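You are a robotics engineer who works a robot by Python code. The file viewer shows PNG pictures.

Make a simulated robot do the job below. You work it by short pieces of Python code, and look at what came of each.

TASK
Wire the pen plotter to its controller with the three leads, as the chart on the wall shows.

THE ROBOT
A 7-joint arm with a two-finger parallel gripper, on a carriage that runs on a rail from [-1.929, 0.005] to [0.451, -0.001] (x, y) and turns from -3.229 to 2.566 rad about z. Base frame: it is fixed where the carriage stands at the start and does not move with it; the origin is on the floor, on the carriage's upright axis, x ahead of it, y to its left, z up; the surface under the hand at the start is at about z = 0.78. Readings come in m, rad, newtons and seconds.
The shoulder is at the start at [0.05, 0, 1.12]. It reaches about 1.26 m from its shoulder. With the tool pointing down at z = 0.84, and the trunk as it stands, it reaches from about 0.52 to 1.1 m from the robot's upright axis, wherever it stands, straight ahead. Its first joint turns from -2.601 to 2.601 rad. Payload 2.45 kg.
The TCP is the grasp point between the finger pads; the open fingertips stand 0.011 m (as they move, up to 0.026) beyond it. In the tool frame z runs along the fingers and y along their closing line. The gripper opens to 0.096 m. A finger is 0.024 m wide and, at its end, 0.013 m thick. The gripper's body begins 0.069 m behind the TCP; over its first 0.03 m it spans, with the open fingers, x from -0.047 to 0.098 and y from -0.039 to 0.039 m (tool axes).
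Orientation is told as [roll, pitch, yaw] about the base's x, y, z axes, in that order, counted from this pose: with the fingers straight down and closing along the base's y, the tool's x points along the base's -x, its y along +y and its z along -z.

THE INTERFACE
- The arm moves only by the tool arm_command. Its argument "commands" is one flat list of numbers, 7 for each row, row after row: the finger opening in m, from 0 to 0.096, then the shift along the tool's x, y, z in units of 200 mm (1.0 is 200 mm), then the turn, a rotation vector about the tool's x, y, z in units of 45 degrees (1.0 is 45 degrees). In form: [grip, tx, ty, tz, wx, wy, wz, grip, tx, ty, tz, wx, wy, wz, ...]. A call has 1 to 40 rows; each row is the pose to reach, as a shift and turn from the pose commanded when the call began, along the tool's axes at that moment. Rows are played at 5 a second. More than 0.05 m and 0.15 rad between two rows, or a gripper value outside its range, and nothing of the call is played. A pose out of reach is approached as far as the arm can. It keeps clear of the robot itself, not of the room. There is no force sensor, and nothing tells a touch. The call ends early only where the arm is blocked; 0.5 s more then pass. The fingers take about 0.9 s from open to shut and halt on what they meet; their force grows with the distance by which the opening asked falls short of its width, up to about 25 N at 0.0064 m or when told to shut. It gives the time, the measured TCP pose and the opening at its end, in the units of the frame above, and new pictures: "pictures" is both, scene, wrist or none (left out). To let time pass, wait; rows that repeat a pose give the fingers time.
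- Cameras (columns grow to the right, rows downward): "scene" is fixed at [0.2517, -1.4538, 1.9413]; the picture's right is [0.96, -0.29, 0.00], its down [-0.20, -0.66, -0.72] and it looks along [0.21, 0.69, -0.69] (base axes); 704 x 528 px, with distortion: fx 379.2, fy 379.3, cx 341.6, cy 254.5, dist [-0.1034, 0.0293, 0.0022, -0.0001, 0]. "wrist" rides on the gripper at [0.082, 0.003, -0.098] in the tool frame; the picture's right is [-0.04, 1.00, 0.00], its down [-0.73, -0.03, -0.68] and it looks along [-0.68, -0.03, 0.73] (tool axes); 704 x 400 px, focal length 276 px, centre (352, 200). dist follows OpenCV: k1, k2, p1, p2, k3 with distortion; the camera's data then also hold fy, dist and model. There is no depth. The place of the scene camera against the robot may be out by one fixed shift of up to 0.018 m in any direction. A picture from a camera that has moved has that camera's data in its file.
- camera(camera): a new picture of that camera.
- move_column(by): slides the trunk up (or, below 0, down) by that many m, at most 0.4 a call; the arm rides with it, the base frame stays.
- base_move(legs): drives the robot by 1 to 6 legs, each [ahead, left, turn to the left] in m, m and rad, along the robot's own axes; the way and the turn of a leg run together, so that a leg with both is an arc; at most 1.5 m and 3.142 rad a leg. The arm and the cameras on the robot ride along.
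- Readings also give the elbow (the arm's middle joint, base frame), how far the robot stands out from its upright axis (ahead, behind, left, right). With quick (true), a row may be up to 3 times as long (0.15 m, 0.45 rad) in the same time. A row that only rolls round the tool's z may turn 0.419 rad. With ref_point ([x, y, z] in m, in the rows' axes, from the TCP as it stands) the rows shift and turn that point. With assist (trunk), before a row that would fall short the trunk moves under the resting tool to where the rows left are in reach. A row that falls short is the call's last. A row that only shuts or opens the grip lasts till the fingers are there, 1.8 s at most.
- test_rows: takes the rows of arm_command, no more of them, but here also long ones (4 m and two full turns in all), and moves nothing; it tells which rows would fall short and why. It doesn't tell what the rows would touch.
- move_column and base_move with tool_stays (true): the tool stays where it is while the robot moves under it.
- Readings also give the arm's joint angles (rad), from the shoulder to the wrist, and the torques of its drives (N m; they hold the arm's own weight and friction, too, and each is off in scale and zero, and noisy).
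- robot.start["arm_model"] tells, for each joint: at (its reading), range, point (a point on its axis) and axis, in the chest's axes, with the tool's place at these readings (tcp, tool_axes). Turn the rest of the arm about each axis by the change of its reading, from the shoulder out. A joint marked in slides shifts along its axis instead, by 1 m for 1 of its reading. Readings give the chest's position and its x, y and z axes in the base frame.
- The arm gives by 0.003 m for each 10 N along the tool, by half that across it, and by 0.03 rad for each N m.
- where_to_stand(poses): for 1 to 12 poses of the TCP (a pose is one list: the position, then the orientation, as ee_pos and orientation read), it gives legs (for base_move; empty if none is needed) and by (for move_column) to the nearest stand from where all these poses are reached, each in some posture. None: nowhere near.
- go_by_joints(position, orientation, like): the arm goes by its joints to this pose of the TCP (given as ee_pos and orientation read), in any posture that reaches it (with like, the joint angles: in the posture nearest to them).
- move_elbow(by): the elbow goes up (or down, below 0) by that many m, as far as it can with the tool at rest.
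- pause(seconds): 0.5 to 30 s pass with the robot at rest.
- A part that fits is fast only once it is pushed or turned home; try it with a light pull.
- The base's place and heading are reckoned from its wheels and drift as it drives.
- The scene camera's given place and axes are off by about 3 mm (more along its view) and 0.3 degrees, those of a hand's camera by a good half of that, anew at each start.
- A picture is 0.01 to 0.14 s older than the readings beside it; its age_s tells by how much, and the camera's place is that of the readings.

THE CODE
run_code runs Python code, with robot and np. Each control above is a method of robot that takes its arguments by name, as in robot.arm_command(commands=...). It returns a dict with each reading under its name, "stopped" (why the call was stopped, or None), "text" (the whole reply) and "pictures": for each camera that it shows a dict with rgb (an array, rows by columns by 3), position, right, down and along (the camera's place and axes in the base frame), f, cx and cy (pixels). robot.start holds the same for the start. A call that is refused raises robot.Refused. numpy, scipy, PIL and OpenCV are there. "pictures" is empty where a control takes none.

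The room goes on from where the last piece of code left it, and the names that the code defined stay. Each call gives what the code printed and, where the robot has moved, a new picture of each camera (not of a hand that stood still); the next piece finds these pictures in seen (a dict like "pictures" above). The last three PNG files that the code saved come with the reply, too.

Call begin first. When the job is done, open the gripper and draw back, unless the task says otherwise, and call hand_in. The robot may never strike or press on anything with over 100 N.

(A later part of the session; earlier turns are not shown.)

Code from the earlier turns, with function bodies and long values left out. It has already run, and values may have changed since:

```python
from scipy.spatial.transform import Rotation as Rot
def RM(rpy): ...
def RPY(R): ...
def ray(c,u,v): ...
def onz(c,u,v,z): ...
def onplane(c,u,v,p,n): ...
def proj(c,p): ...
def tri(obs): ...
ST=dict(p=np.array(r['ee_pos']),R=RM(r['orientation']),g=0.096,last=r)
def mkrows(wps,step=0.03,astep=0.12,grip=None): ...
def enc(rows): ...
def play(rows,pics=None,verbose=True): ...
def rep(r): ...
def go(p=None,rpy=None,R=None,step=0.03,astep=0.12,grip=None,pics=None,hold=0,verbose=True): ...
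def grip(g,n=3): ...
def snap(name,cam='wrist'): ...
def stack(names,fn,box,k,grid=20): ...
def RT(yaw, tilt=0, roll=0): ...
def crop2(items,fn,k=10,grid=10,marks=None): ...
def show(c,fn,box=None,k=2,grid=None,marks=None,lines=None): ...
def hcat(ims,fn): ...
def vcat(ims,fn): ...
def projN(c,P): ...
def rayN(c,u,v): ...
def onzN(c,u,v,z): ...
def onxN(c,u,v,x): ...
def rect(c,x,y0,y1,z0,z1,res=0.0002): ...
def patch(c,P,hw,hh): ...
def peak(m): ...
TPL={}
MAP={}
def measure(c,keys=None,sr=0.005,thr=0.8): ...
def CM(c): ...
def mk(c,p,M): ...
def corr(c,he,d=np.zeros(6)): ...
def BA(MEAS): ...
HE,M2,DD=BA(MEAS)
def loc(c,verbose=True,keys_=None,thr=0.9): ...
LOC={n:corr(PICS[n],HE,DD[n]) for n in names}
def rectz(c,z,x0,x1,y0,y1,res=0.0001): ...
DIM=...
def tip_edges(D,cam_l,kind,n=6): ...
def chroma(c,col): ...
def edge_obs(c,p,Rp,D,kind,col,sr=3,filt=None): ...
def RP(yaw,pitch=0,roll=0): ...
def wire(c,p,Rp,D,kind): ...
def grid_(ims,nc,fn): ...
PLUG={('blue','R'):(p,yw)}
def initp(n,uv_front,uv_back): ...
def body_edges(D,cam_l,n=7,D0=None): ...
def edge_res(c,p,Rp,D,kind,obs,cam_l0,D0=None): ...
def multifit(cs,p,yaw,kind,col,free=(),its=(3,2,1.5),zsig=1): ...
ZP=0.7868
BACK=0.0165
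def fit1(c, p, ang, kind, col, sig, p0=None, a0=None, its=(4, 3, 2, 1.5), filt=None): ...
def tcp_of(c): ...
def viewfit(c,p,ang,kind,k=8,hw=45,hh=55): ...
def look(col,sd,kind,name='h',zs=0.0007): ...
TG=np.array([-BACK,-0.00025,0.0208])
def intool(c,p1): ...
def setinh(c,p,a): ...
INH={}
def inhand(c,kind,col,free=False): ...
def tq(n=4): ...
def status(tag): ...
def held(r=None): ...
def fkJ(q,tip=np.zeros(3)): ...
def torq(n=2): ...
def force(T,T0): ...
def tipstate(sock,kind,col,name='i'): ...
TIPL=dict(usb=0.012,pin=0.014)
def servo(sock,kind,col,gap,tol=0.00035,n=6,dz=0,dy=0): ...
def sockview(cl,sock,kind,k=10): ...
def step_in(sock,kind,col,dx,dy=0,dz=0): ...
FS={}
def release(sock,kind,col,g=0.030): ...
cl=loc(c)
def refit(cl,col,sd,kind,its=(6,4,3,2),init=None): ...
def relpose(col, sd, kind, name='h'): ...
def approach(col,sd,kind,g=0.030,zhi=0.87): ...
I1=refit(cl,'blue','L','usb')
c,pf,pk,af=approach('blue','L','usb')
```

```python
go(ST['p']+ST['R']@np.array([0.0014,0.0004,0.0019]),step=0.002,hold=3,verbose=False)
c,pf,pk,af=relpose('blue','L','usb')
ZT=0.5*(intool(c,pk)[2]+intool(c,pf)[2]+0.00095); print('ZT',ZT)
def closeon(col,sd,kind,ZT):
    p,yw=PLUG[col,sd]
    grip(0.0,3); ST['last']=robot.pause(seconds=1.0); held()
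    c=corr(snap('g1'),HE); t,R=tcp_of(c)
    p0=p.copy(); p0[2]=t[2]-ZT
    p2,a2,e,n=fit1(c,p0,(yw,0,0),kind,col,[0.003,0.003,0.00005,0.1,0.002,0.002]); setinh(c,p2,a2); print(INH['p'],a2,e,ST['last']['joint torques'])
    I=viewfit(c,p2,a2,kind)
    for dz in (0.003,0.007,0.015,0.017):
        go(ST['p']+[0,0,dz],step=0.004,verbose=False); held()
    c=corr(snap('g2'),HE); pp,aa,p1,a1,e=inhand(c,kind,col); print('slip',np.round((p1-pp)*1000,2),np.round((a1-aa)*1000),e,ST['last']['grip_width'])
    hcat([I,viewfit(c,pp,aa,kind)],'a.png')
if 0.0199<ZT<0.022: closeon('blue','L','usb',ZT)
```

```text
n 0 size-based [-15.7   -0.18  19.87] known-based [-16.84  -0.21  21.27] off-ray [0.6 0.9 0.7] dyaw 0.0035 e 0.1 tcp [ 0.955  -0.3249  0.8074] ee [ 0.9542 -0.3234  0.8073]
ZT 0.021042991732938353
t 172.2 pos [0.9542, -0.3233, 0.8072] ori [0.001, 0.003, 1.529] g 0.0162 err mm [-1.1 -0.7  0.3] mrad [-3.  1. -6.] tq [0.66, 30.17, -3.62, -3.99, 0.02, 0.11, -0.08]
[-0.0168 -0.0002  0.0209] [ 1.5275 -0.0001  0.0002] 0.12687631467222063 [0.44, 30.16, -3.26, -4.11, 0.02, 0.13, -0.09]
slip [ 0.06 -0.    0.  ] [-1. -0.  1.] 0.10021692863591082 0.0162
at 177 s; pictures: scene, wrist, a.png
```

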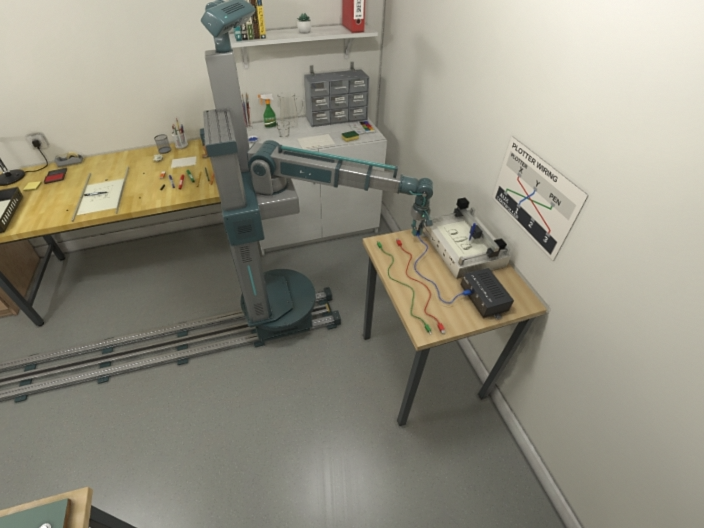

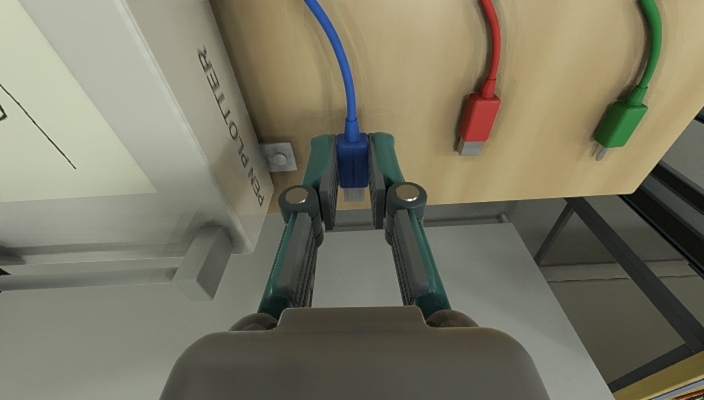

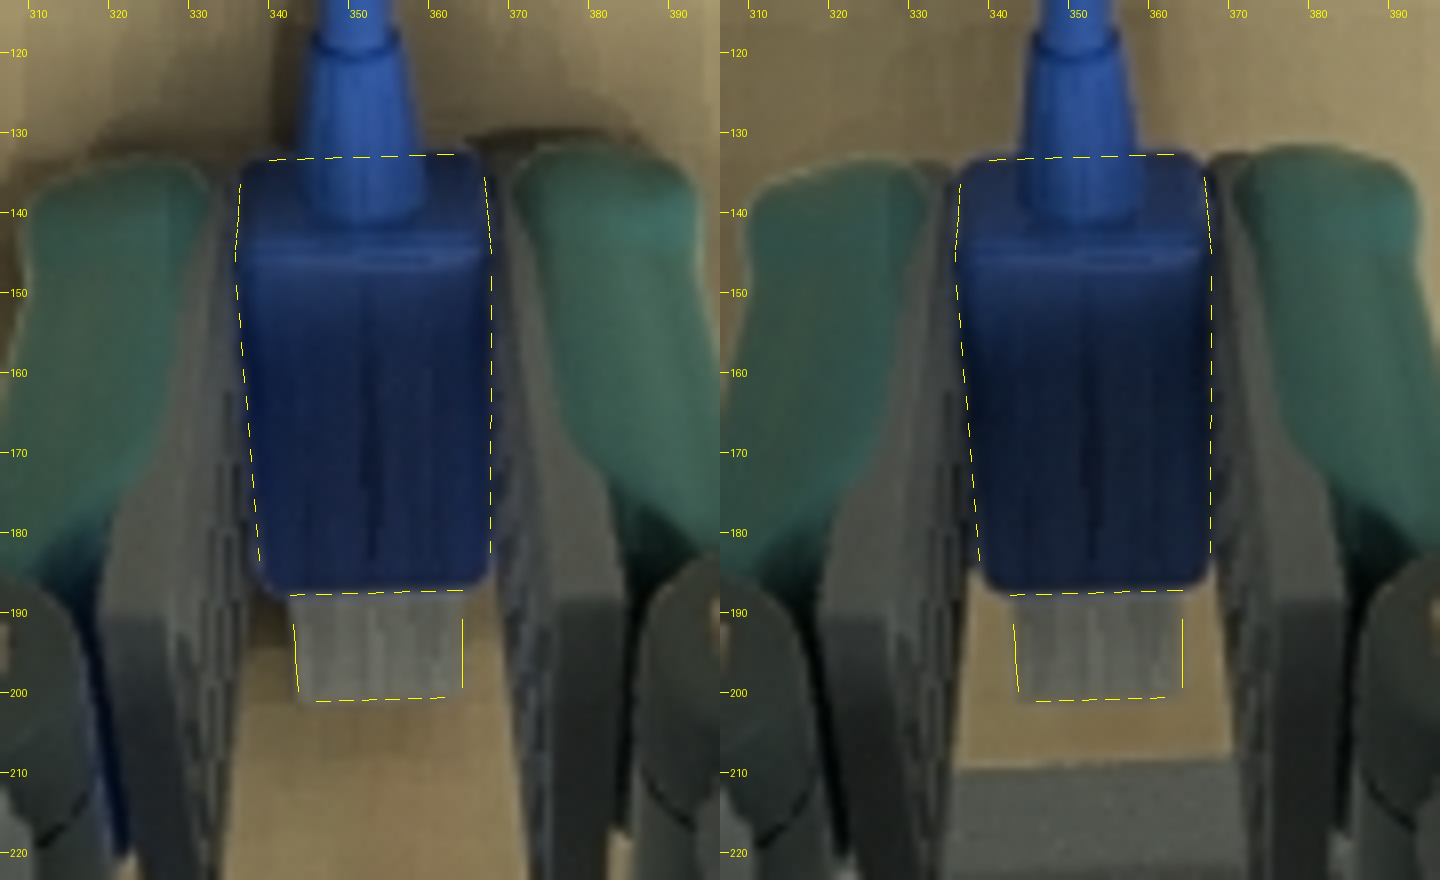

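```python
def servo(sock,kind,col,gap,tol=0.0004,n=5,dz=0,dy=0,atol=0.012):
    for i in range(n):
        cl,d,aa,dp,da=tipstate(sock,kind,col)
        e=np.array([-gap,dy,dz])-d
        print(i,'tip-sock mm',np.round(d*1000,2),'ang mrad',np.round(aa*1000),'slip',np.round(dp*1000,2),np.round(da*1000),'n',cl['n'])
        if cl['n']<2 or np.abs(dp).max()>0.001: raise RuntimeError('check')
        if abs(e[1])<tol and abs(e[2])<tol and abs(e[0])<0.0012 and np.abs(aa).max()<atol: return cl,d
        if i==n-1: break
        R=ST['R']
        if np.abs(aa).max()>(atol if i else 0.005):
            dR=RP(*(aa*0.8)).T; R=dR@ST['R']; off=ST['R']@(INH['p']+[-TIPL[kind],0,0]); e=e-(dR@off-off)
        go(ST['p']+e*[1,0.8,0.8] if i else ST['p']+e,R=R,step=0.005,hold=3,verbose=False); held()
    return cl,d
go([0.935,-0.385,0.855],R=RT(0.75),step=0.008,astep=0.08); held()
go([0.925,-0.455,0.85],R=RT(0),step=0.008,astep=0.08); held()
go([0.971,-0.4670,0.830],step=0.006,hold=3); held()
cl,d=servo('Y','usb','blue',0.008)
sockview(cl,'Y','usb').save('a.png')
```

```text
t 179.5 pos [0.9338, -0.3859, 0.8565] ori [0.002, -0.001, 0.751] g 0.0162 err mm [-1.2 -0.9  1.5] mrad [2. 1. 1.] tq [1.13, 30.52, -1.37, -1.64, -0.1, 0.12, -0.04]
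t 181.9 pos [0.9248, -0.4556, 0.8512] ori [0.002, 0.001, -0.001] g 0.0162 err mm [-0.2 -0.6  1.2] mrad [ 2.  1. -1.] tq [0.74, 32.48, -1.7, -1.72, -0.1, 0.12, -0.04]
t 184.3 pos [0.9709, -0.4673, 0.8304] ori [0.002, 0.001, 0.001] g 0.0162 err mm [-0.1 -0.3  0.4] mrad [2. 1. 1.] tq [0.54, 34.45, -2.42, -2.87, 0.05, 0.11, -0.09]
0 tip-sock mm [-20.97   0.14  -1.25] ang mrad [ 0. -6. -2.] slip [-0.03  0.04  0.01] [ 8. -0. -0.] n 7
1 tip-sock mm [-8.48 -0.18  0.53] ang mrad [ 0. -7. -2.] slip [0.03 0.03 0.01] [ 7. -0.  0.] n 6
2 tip-sock mm [-7.5  -0.42 -0.57] ang mrad [ 0. -6. -2.] slip [0.03 0.04 0.01] [ 8. -0. -1.] n 6
3 tip-sock mm [-7.51 -0.41  0.38] ang mrad [-0. -6. -2.] slip [0.03 0.03 0.01] [ 8. -0. -0.] n 6
4 tip-sock mm [-8.53 -0.15  0.35] ang mrad [ 0. -5. -2.] slip [0.01 0.03 0.01] [ 7. -0. -0.] n 6
at 188 s; pictures: scene, wrist, a.png
```

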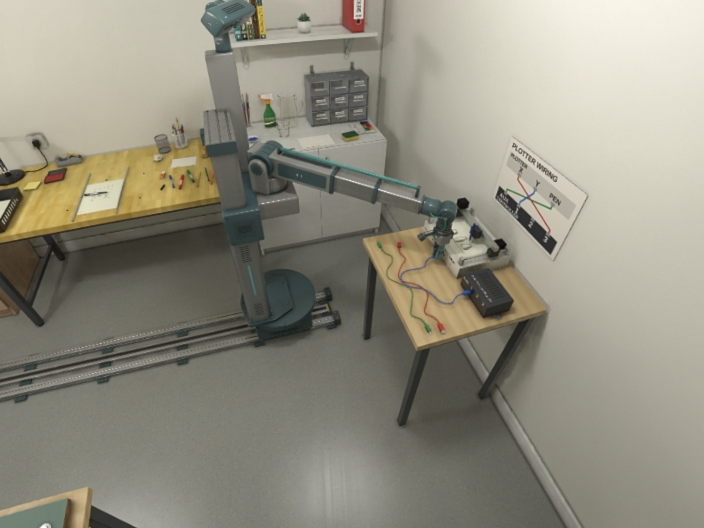

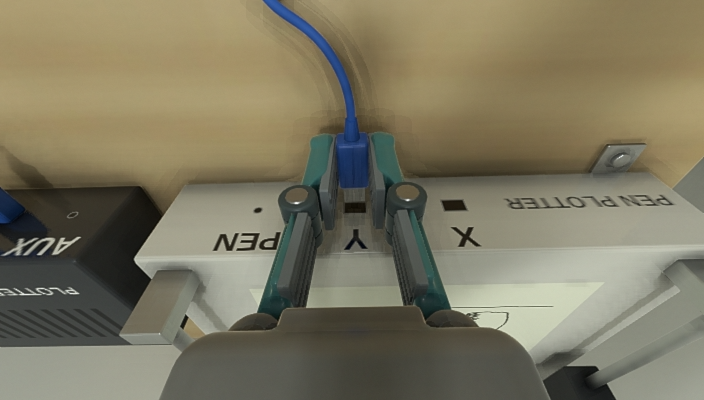

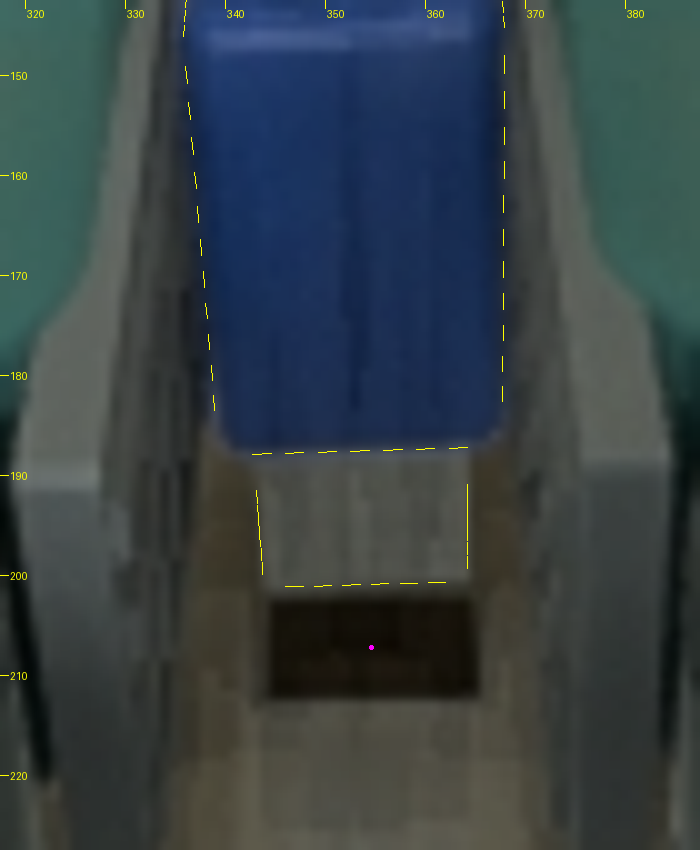

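```python
def insert(sock,kind,col,full,dz=-0.0002):
    cl,d=servo(sock,kind,col,0.0025,tol=0.0005,dz=dz)
    FS['T0']=torq(3); F=np.zeros(3); prev=None
    for i in range(22):
        cy=cz=0
        if d[0]<0: cy=-0.5*d[1]; cz=-0.5*(d[2]-dz)
        else: cy=-np.clip(F[1],-3,3)*0.00008; cz=-np.clip(F[2],-3,3)*0.00008
        cl,d,F,dp=step_in(sock,kind,col,0.0015,cy,cz)
        if d[0]<0.002 and F[0]>6: print('blocked at mouth'); return cl,d,F,False
        if np.abs(dp).max()>0.001: print('slip'); return cl,d,F,False
        if d[0]>full-0.001 and F[0]>14 and prev is not None and d[0]-prev<0.00025: return cl,d,F,True
        if np.linalg.norm(F)>19: print('force'); return cl,d,F,False
        prev=d[0]
    return cl,d,F,False
cl,d,F,ok=insert('Y','usb','blue',0.012); print(ok)
sockview(cl,'Y','usb').save('a.png')
```

```text
0 tip-sock mm [-8.53 -0.15  0.35] ang mrad [ 0. -5. -2.] slip [0.04 0.03 0.01] [ 7. -0.  0.] n 6
1 tip-sock mm [-2.96  0.59 -0.93] ang mrad [1. 3. 1.] slip [0.02 0.02 0.01] [ 7. -0. -0.] n 6
2 tip-sock mm [-2.1   0.27 -0.1 ] ang mrad [0. 3. 0.] slip [0.05 0.03 0.  ] [ 7. -0. -0.] n 6
cmd [ 0.9916 -0.4668  0.8312] tip-sock [-1.27 -0.05 -0.23] ang [1. 2. 1.] slip [0.03 0.02 0.01] F [ 0.1 -0.1  0.2] n 6
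cmd [ 0.9931 -0.4668  0.8312] tip-sock [ 0.96  0.36 -0.27] ang [0. 2. 1.] slip [-0.06  0.04 -0.  ] F [ 0.1 -0.   0.3] n 6
cmd [ 0.9946 -0.4668  0.8312] tip-sock [ 1.58  0.03 -0.51] ang [1. 7. 1.] slip [-0.01  0.03  0.  ] F [ 1.3 -0.2  4.4] n 6
cmd [ 0.9961 -0.4668  0.831 ] tip-sock [ 2.79  0.09 -0.54] ang [1. 7. 1.] slip [-0.16  0.06 -0.01] F [2.4 0.1 4.5] n 6
cmd [ 0.9976 -0.4668  0.8307] tip-sock [ 3.85  0.13 -0.56] ang [-0.  8.  0.] slip [-0.1   0.05 -0.01] F [4.  0.8 4.6] n 6
cmd [ 0.9991 -0.4669  0.8305] tip-sock [ 5.29  0.14 -0.6 ] ang [-0.  5.  0.] slip [-0.06  0.04 -0.01] F [3.2 1.1 2.3] n 6
cmd [ 1.0006 -0.467   0.8303] tip-sock [ 6.3   0.01 -0.66] ang [-1.  8. -0.] slip [-0.08  0.03 -0.01] F [4.1 1.  1.9] n 6
cmd [ 1.0021 -0.467   0.8301] tip-sock [ 7.03 -0.08 -0.64] ang [2. 9. 2.] slip [-0.07  0.02 -0.01] F [ 5.8 -0.2  2.6] n 6
cmd [ 1.0036 -0.467   0.8299] tip-sock [ 7.32 -0.11 -0.63] ang [ 0. 11.  1.] slip [-0.1   0.06 -0.01] F [7.1 0.5 2.6] n 6
cmd [ 1.0051 -0.4671  0.8297] tip-sock [ 8.08 -0.19 -0.67] ang [ 0. 11.  1.] slip [-0.08  0.05 -0.01] F [9.1 0.4 0.5] n 6
cmd [ 1.0066 -0.4671  0.8297] tip-sock [ 8.56 -0.26 -0.67] ang [ 1. 13.  2.] slip [-0.11 -0.05 -0.  ] F [10.6  0.2  0.8] n 6
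cmd [ 1.0081 -0.4671  0.8296] tip-sock [11.75 -0.26 -0.68] ang [ 0. 11.  2.] slip [-0.09 -0.   -0.  ] F [8.6 0.3 3. ] n 6
cmd [ 1.0096 -0.4672  0.8294] tip-sock [12.67 -0.29 -0.69] ang [-0. 10.  2.] slip [-0.15  0.   -0.01] F [ 9.3 -0.   0.9] n 6
cmd [ 1.0111 -0.4671  0.8293] tip-sock [12.7 -0.3 -0.7] ang [-0. 12.  2.] slip [-0.17  0.   -0.01] F [11.2 -0.3  1.2] n 6
cmd [ 1.0126 -0.4671  0.8292] tip-sock [12.76 -0.29 -0.75] ang [-1. 17.  2.] slip [-0.17  0.01 -0.01] F [15.6  1.   1.9] n 6
True
at 210 s; pictures: scene, wrist, a.png
```

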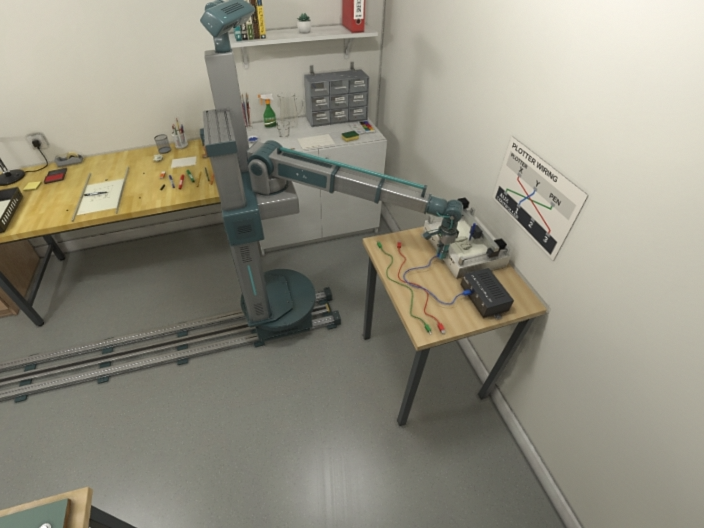

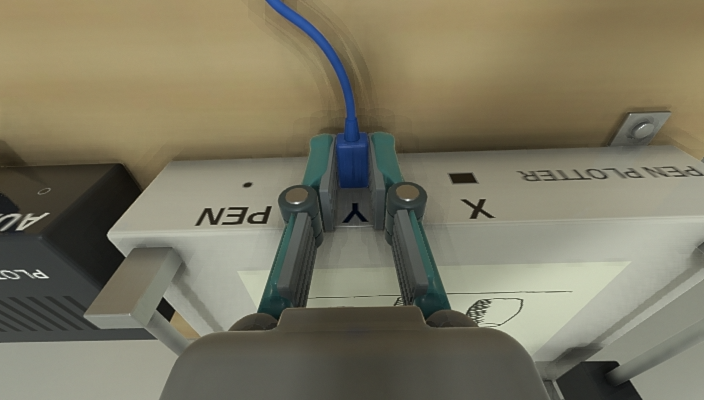

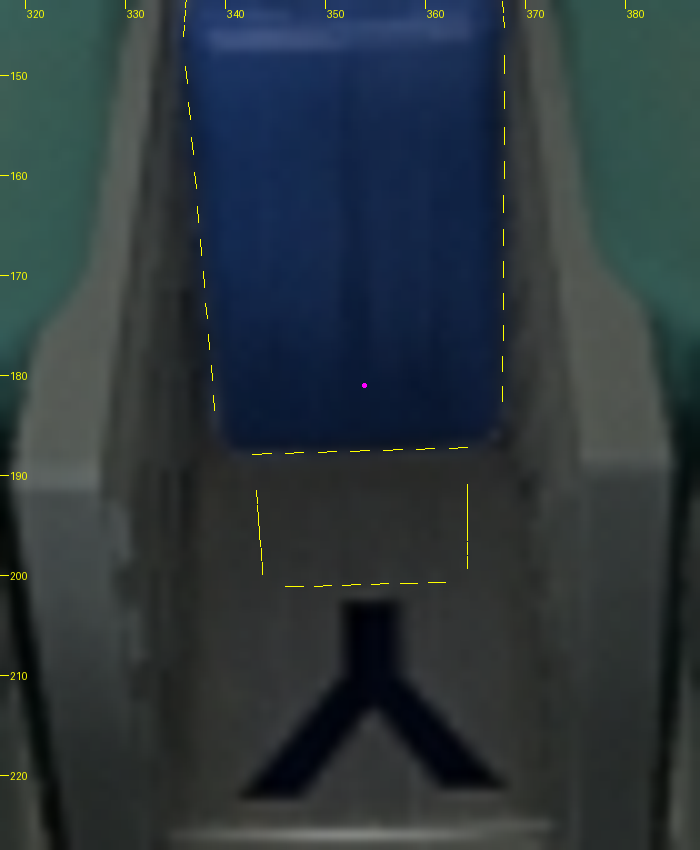

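```python
def pulltest(sock,kind,col):
    cl,d0,F,dp=step_in(sock,kind,col,-0.006)
    for i in range(8):
        cl,d,F,dp=step_in(sock,kind,col,-0.001,0,-np.clip(F[2],-3,3)*0.00008)
        if F[0]<-3 or d[0]<d0[0]-0.0005: break
    ok=F[0]<-3 and d[0]>d0[0]-0.0003
    cl,d,F,dp=step_in(sock,kind,col,0.0028)
    return ok
ok=pulltest('Y','usb','blue'); print(ok)
if ok:
    release('Y','usb','blue').save('a.png')
    go([0.95,-0.50,0.90],verbose=False)
    go([0.86,-0.55,0.98],R=RT(0,-0.35),hold=2); c=snap('o2'); cl=loc(c); show(c,'b.png')
```

```text
cmd [ 1.0066 -0.4671  0.8292] tip-sock [12.79 -0.3  -0.67] ang [1. 5. 2.] slip [-0.2  -0.   -0.01] F [ 4.8 -1.1  0. ] n 6
cmd [ 1.0056 -0.4671  0.8292] tip-sock [12.79 -0.29 -0.67] ang [1. 3. 2.] slip [-0.17  0.01 -0.01] F [ 2.8 -1.  -0.1] n 6
cmd [ 1.0046 -0.4671  0.8292] tip-sock [12.79 -0.29 -0.66] ang [-0.  0.  1.] slip [-0.19  0.01 -0.01] F [ 0.4 -0.1 -2.3] n 6
cmd [ 1.0036 -0.4671  0.8294] tip-sock [12.79 -0.28 -0.64] ang [ 1. -2.  1.] slip [-0.18  0.   -0.01] F [-2.9 -1.6 -0.4] n 6
cmd [ 1.0026 -0.4671  0.8294] tip-sock [12.78 -0.27 -0.68] ang [ 1. -3.  1.] slip [-0.16  0.01 -0.01] F [-5.  -1.5 -0.5] n 6
cmd [ 1.0054 -0.4671  0.8294] tip-sock [12.76 -0.27 -0.69] ang [2. 1. 2.] slip [-0.17  0.03 -0.01] F [-1.5 -2.7 -0.2] n 6
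True
t 218.9 pos [1.0047, -0.4688, 0.8309] ori [0.005, 0.007, 0.004] g 0.0298 err mm [-0.7 -1.7  1.5] mrad [ 2. -2.  4.] tq [0.49, 36.09, -2.04, -2.38, 0.03, 0.08, -0.1]
loc [-1.1  0.2  0.4  0.7  0.5  1.4] ['X', 'lY', 'PEN', 'lAUX'] max e 0.06
plug front - socket mm [ 0.01 -0.25  0.  ] [0.0017 0.     0.0001] 0.04553928172342489 45
t 223.6 pos [0.8583, -0.5493, 0.9818] ori [-0.005, 0.348, -0.005] g 0.0298 err mm [-1.7  0.7  1.8] mrad [-5. -2. -3.] tq [-0.02, 35.47, 3.23, 3.12, -0.43, -0.2, -0.14]
loc [-0.1  1.1  0.7 -0.8 -0.2  0.9] ['X', 'PEN', 'lS1', 'lS3'] max e 0.22
at 224 s; pictures: scene, wrist, a.png, b.png
```

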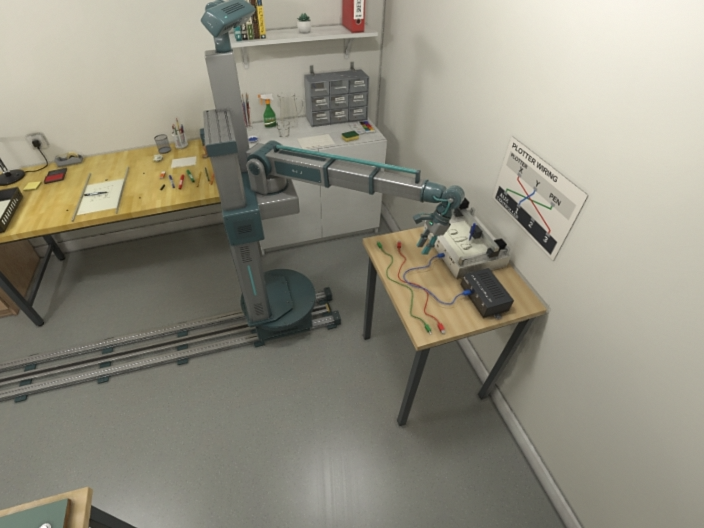

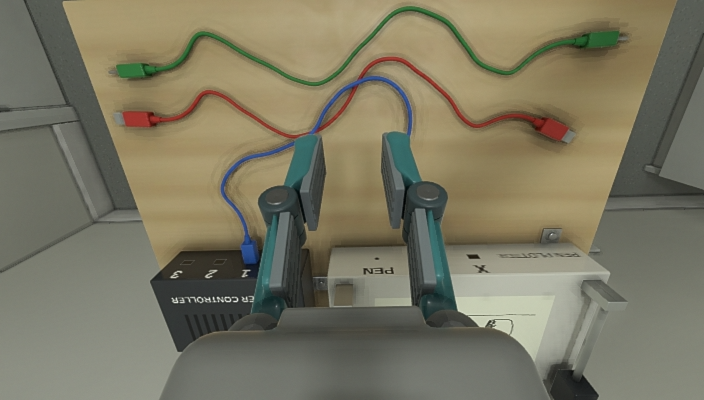

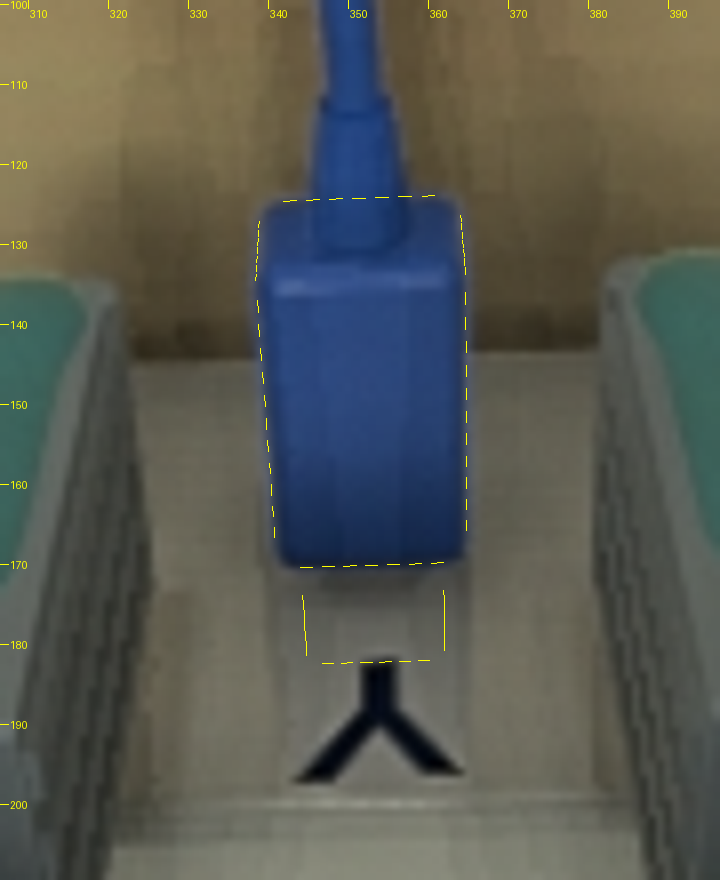

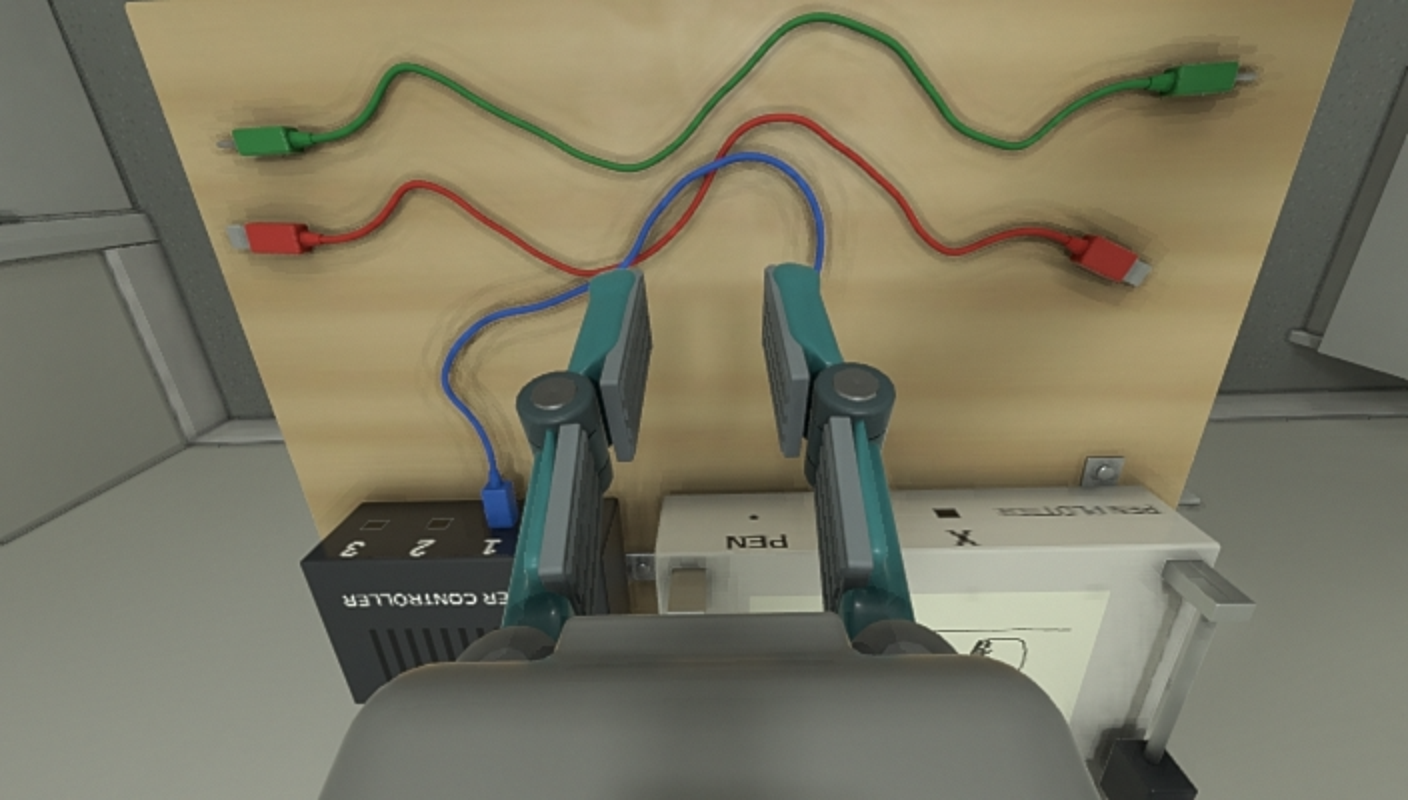

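```python
go([0.85,-0.76,0.87],R=RT(0,0),hold=3); c=snap('r2'); LOC['r2']=cl=loc(c)
I1=refit(cl,'red','R','usb')
go([0.82,-0.72,0.845],R=RT(0,0),hold=3); c=snap('r3'); LOC['r3']=cl=loc(c)
I2=refit(cl,'red','R','usb')
a,y0=initp('r1',(293,53),(339,51))
cs=[LOC[n] for n in ['r1','r2','r3']]
p,yw,D,e,n=multifit(cs,a,y0,'pin','green',free=('L','W','H','tw'),its=(4,3,2,1.5),zsig=0.0002)
print(p,yw,{k:round(float(v)*1000,2) for k,v in D.items()},e,n)
ims=[I1,I2]
for c in cs:
    u,v=projN(c,p+RP(yw)@[-0.008,0,0]); ims.append(show(c,None,(int(u)-55,int(v)-35,int(u)+55,int(v)+35),6,10,lines=wire(c,p,RP(yw),D,'pin')))
grid_(ims,2,'a.png')
```

```text
t 225.9 pos [0.8492, -0.7602, 0.8737] ori [0.002, 0.001, -0.004] g 0.0298 err mm [-0.8 -0.2  3.7] mrad [ 2.  1. -4.] tq [0.36, 40.74, -0.57, -0.84, -0.04, 0.16, -0.08]
loc [ 0.3 -0.6 -0.1  1.   0.1 -0.7] ['PEN', 'lPEN', 'AUX', 'lAUX', 'S2', 'lS2', 'S3', 'lS3'] max e 0.11
refit [ 0.8429 -0.804   0.7868] [-1.637  -0.0002  0.0001] 0.07 63 was [ 0.843  -0.804   0.7871] -1.6335
t 227.3 pos [0.8207, -0.7211, 0.8476] ori [0.002, 0.001, -0.004] g 0.0298 err mm [ 0.7 -1.1  2.6] mrad [ 2.  1. -4.] tq [0.76, 38.87, -1.26, -1.39, 0.05, 0.07, -0.1]
loc [-0.  -0.1 -0.4 -0.5  0.2  0.1] ['X', 'PEN', 'lPEN'] max e 0.03
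refit [ 0.8431 -0.8037  0.7868] [-1.6378  0.0001  0.0002] 0.13 62 was [ 0.8429 -0.804   0.7868] -1.637
[ 0.7958 -0.7933  0.787 ] -1.5444834408560446 {'L': 27.55, 'W': 12.19, 'H': 13.01, 'r': 1.5, 'tl': 14.0, 'tw': 2.96, 'th': 3.5} 0.13297607434228326 132
at 227 s; pictures: scene, wrist, a.png
```

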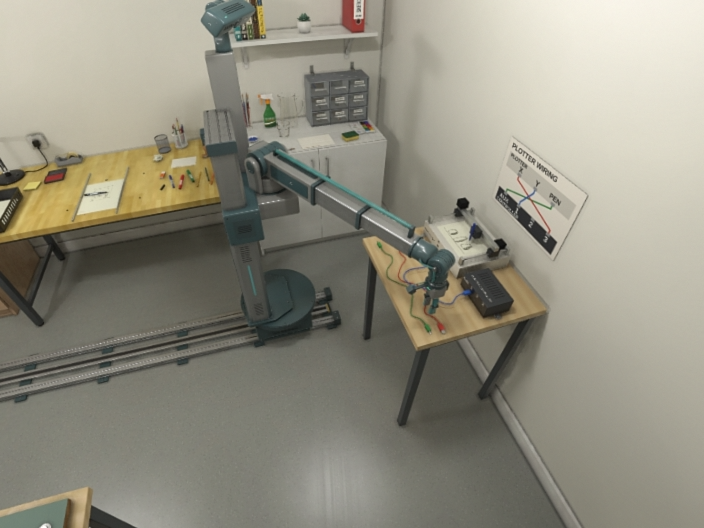

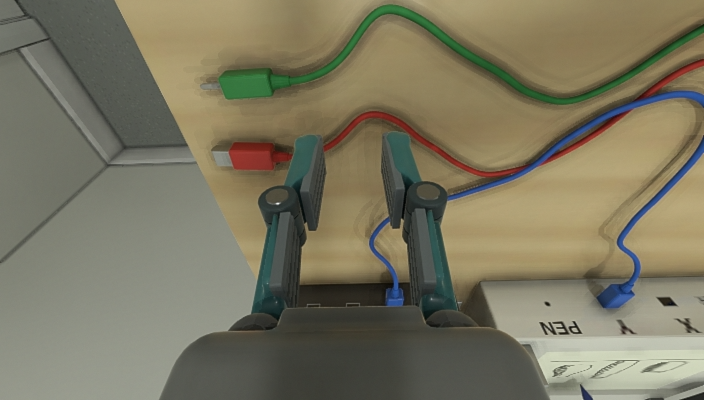

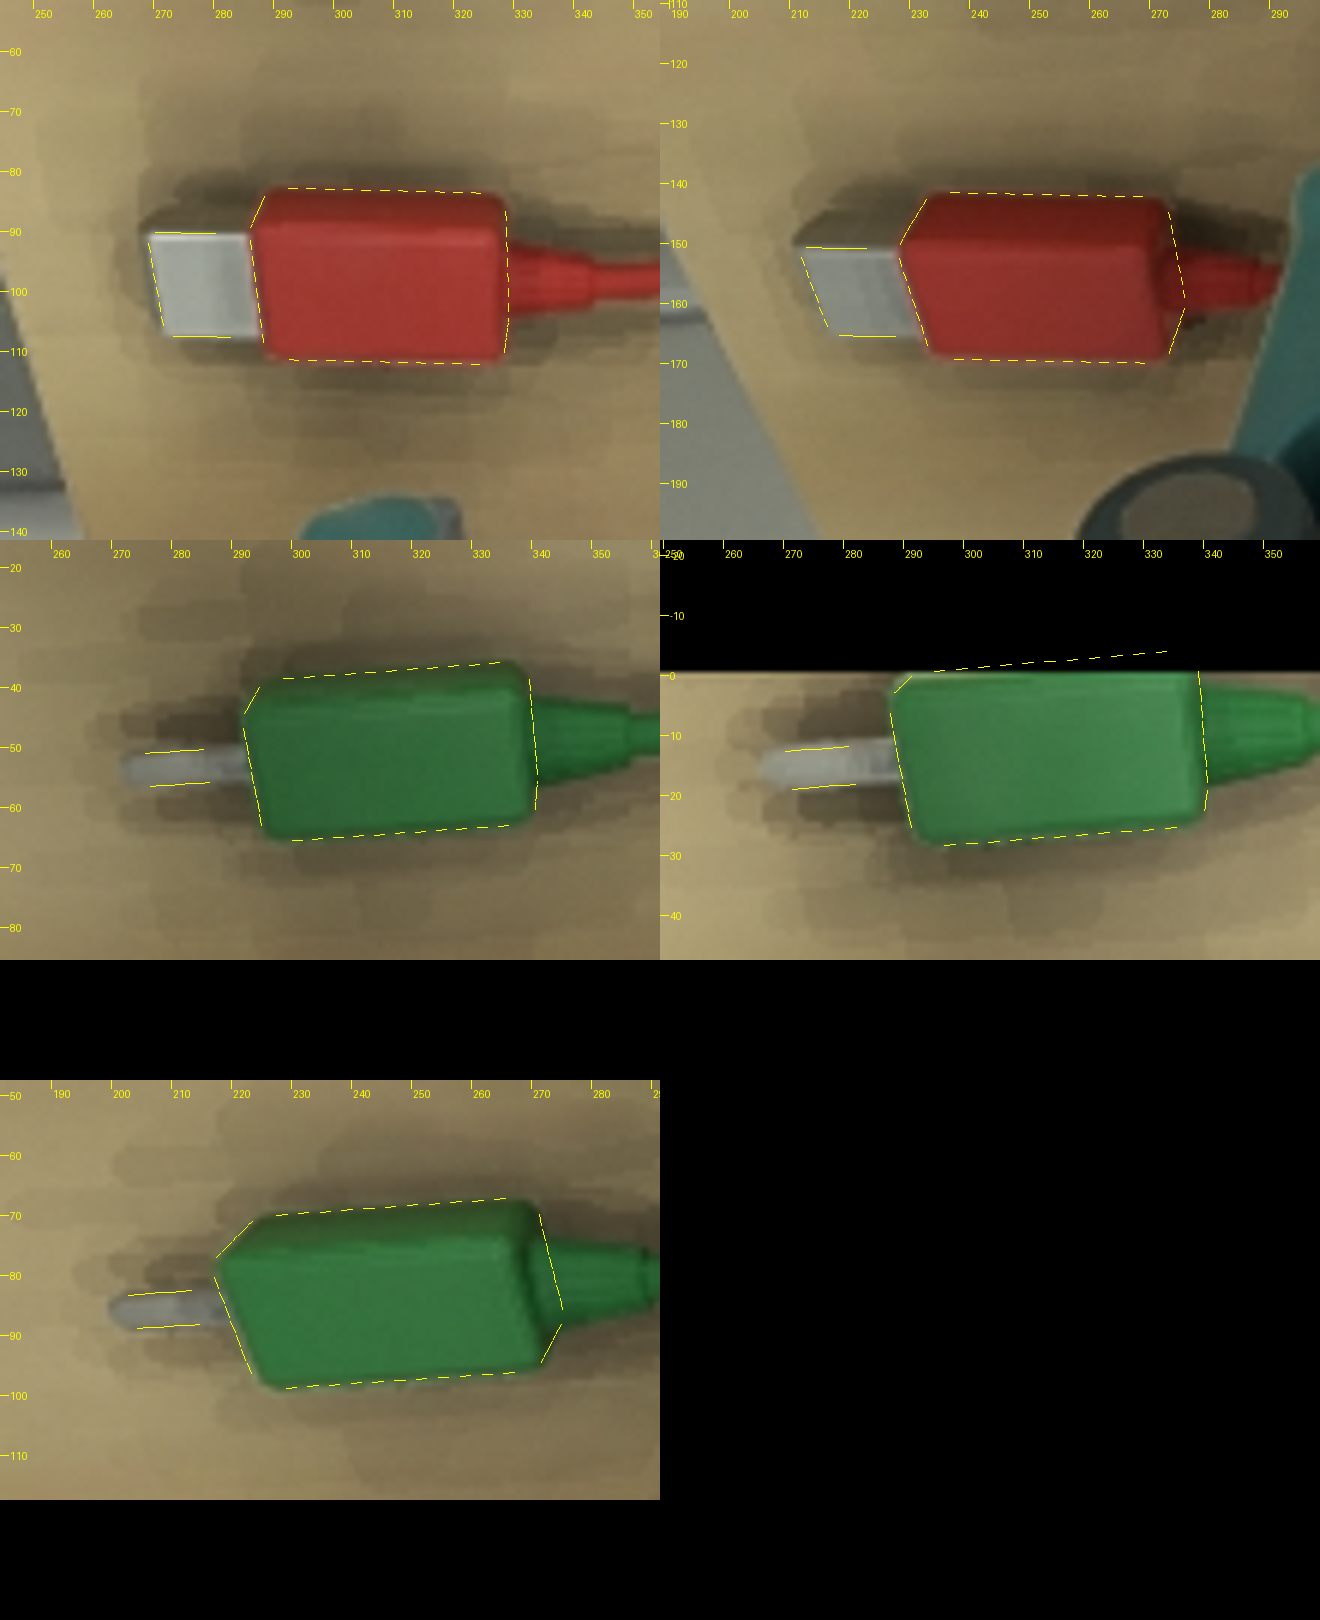

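```python
DIM['pin'].update(L=0.0275,W=0.0122,H=0.0128,tw=0.0033,tl=0.0135); TIPL['pin']=0.0135
PLUG['green','R']=(p,yw)
PLUG['red','R']=(np.array([0.8429,-0.8040,ZP]),-1.637)
go([0.83,-0.74,0.87],verbose=False)
c,pf,pk,af=approach('red','R','usb')
def trim(col,sd,kind,c,pf,pk,n=3):
    for i in range(n):
        m=0.5*(intool(c,pk)+intool(c,pf)+[-0.0008,0,0.00095]); d=m-TG
        if abs(d[0])<0.0012 and abs(d[1])<0.001 and -0.0007<d[2]<0.0011: break
        go(ST['p']+ST['R']@(d*[0.8,0.8,0.85]),step=0.002,hold=3,verbose=False)
        c,pf,pk,af=relpose(col,sd,kind)
    m=0.5*(intool(c,pk)+intool(c,pf)+[-0.0008,0,0.00095]); print('m',m*1000,ST['last']['joint torques'])
    return c,pf,pk,m
c,pf,pk,m=trim('red','R','usb',c,pf,pk)
viewfit(c,pf,af,'usb').save('a.png')
```

```text
n 0 size-based [-15.09   0.22  36.85] known-based [-16.51   0.19  38.86] off-ray [ 0.7 -0.1  0. ] dyaw -0.0006 e 0.09 tcp [ 0.8432 -0.7874  0.8256] ee [ 0.8427 -0.7882  0.8259]
n 0 size-based [-15.13  -0.55  22.12] known-based [-15.11  -0.55  22.09] off-ray [-0.   0.1 -0.1] dyaw -0.0002 e 0.1 tcp [ 0.8445 -0.7891  0.809 ] ee [ 0.843  -0.7884  0.8106]
n 0 size-based [-16.53   0.15  21.38] known-based [-17.18   0.13  22.19] off-ray [ 0.  -0.2  0.2] dyaw -0.0004 e 0.1 tcp [ 0.8439 -0.7866  0.8088] ee [ 0.8428 -0.7877  0.8093]
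n 0 size-based [-16.32  -0.83  20.3 ] known-based [-16.61  -0.84  20.65] off-ray [ 1.6  1.2 -1.1] dyaw -0.0011 e 0.11 tcp [ 0.8432 -0.7887  0.8086] ee [ 0.8433 -0.7868  0.8078]
m [-16.8635  -0.8344  20.9511] [0.76, 42.06, -2.5, -2.68, 0.05, 0.09, -0.09]
at 237 s; pictures: scene, wrist, a.png
```

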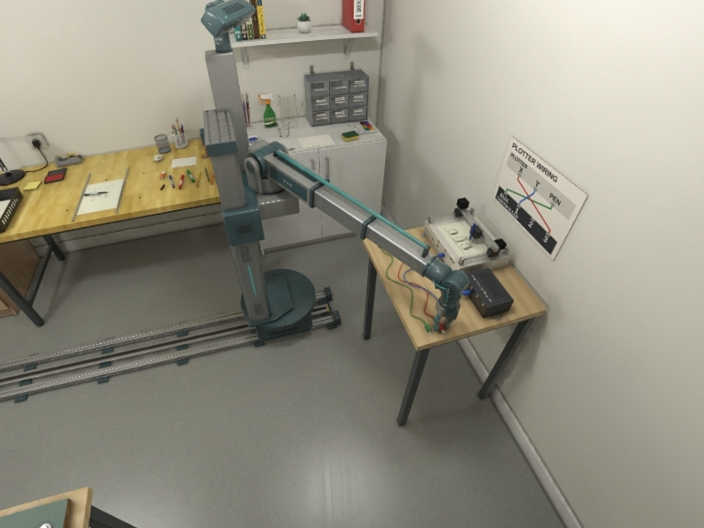

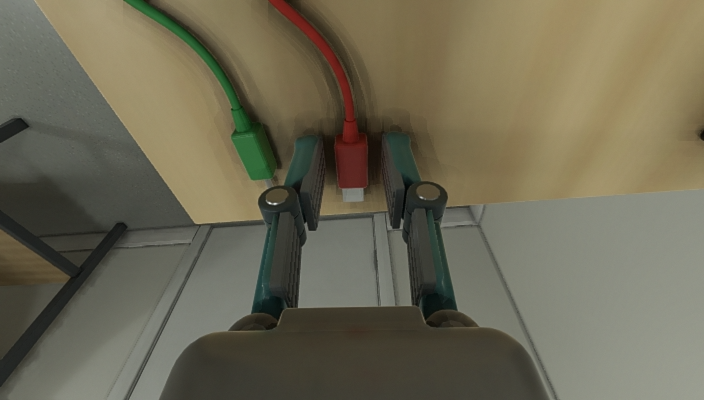

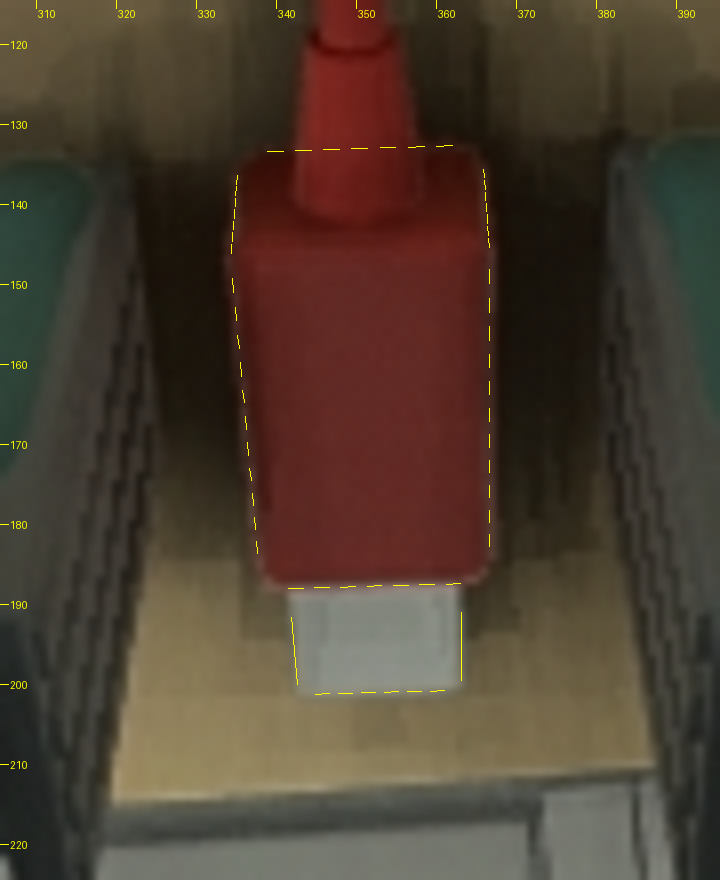

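```python
closeon('red','R','usb',m[2]-0.0005)
go([0.885,-0.775,0.85],R=RT(-0.8),step=0.008,astep=0.08); held()
go([0.93,-0.7708,0.845],R=RT(0),step=0.008,astep=0.08); held()
go([0.971,-0.770,0.829],step=0.006,hold=3); held()
cl,d=servo('S3','usb','red',0.008,tol=0.0006)
sockview(cl,'S3','usb').save('b.png')
```

```text
t 237.9 pos [0.8433, -0.7868, 0.8079] ori [-0.003, -0.002, -1.635] g 0.0165 err mm [-1.2  0.6  0.7] mrad [-2.  3.  3.] tq [0.77, 42.0, -2.75, -2.83, 0.04, 0.09, -0.1]
[-0.0164 -0.0004  0.0205] [-1.64   -0.0002 -0.    ] 0.1583068548646671 [0.68, 41.9, -2.38, -2.59, 0.05, 0.1, -0.09]
slip [ 0.06 -0.06 -0.02] [ 2. -0. -0.] 0.16211977024938412 0.0159
t 245.9 pos [0.8825, -0.7755, 0.8517] ori [-0.004, -0.001, -0.803] g 0.0166 err mm [-2.5 -0.5  1.7] mrad [-4.  2. -3.] tq [1.01, 42.54, -1.11, -1.64, 0.04, 0.11, -0.15]
t 248.4 pos [0.9286, -0.7723, 0.847] ori [-0.005, 0.001, -0.004] g 0.0166 err mm [-1.4 -1.5  2. ] mrad [-5.  1. -4.] tq [0.54, 43.61, -0.97, -1.16, 0.04, 0.15, -0.14]
t 250.6 pos [0.9704, -0.7709, 0.8316] ori [-0.005, 0.001, -0.004] g 0.016 err mm [-0.6 -0.9  2.6] mrad [-5.  1. -4.] tq [0.8, 45.22, -1.7, -2.04, 0.02, 0.15, -0.12]
0 tip-sock mm [-21.18  -1.14  -0.48] ang mrad [-9.  3. -2.] slip [ 0.07  0.03 -0.01] [-1. -1. -0.] n 5
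1 tip-sock mm [-7.18 -0.34 -0.62] ang mrad [ 1.  3. -1.] slip [ 0.13  0.03 -0.01] [-2. -1. -0.] n 5
2 tip-sock mm [-8.3   0.02  0.5 ] ang mrad [-0.  3. -2.] slip [ 0.14  0.03 -0.01] [-2. -1. -0.] n 4
at 253 s; pictures: scene, wrist, a.png, b.png
```

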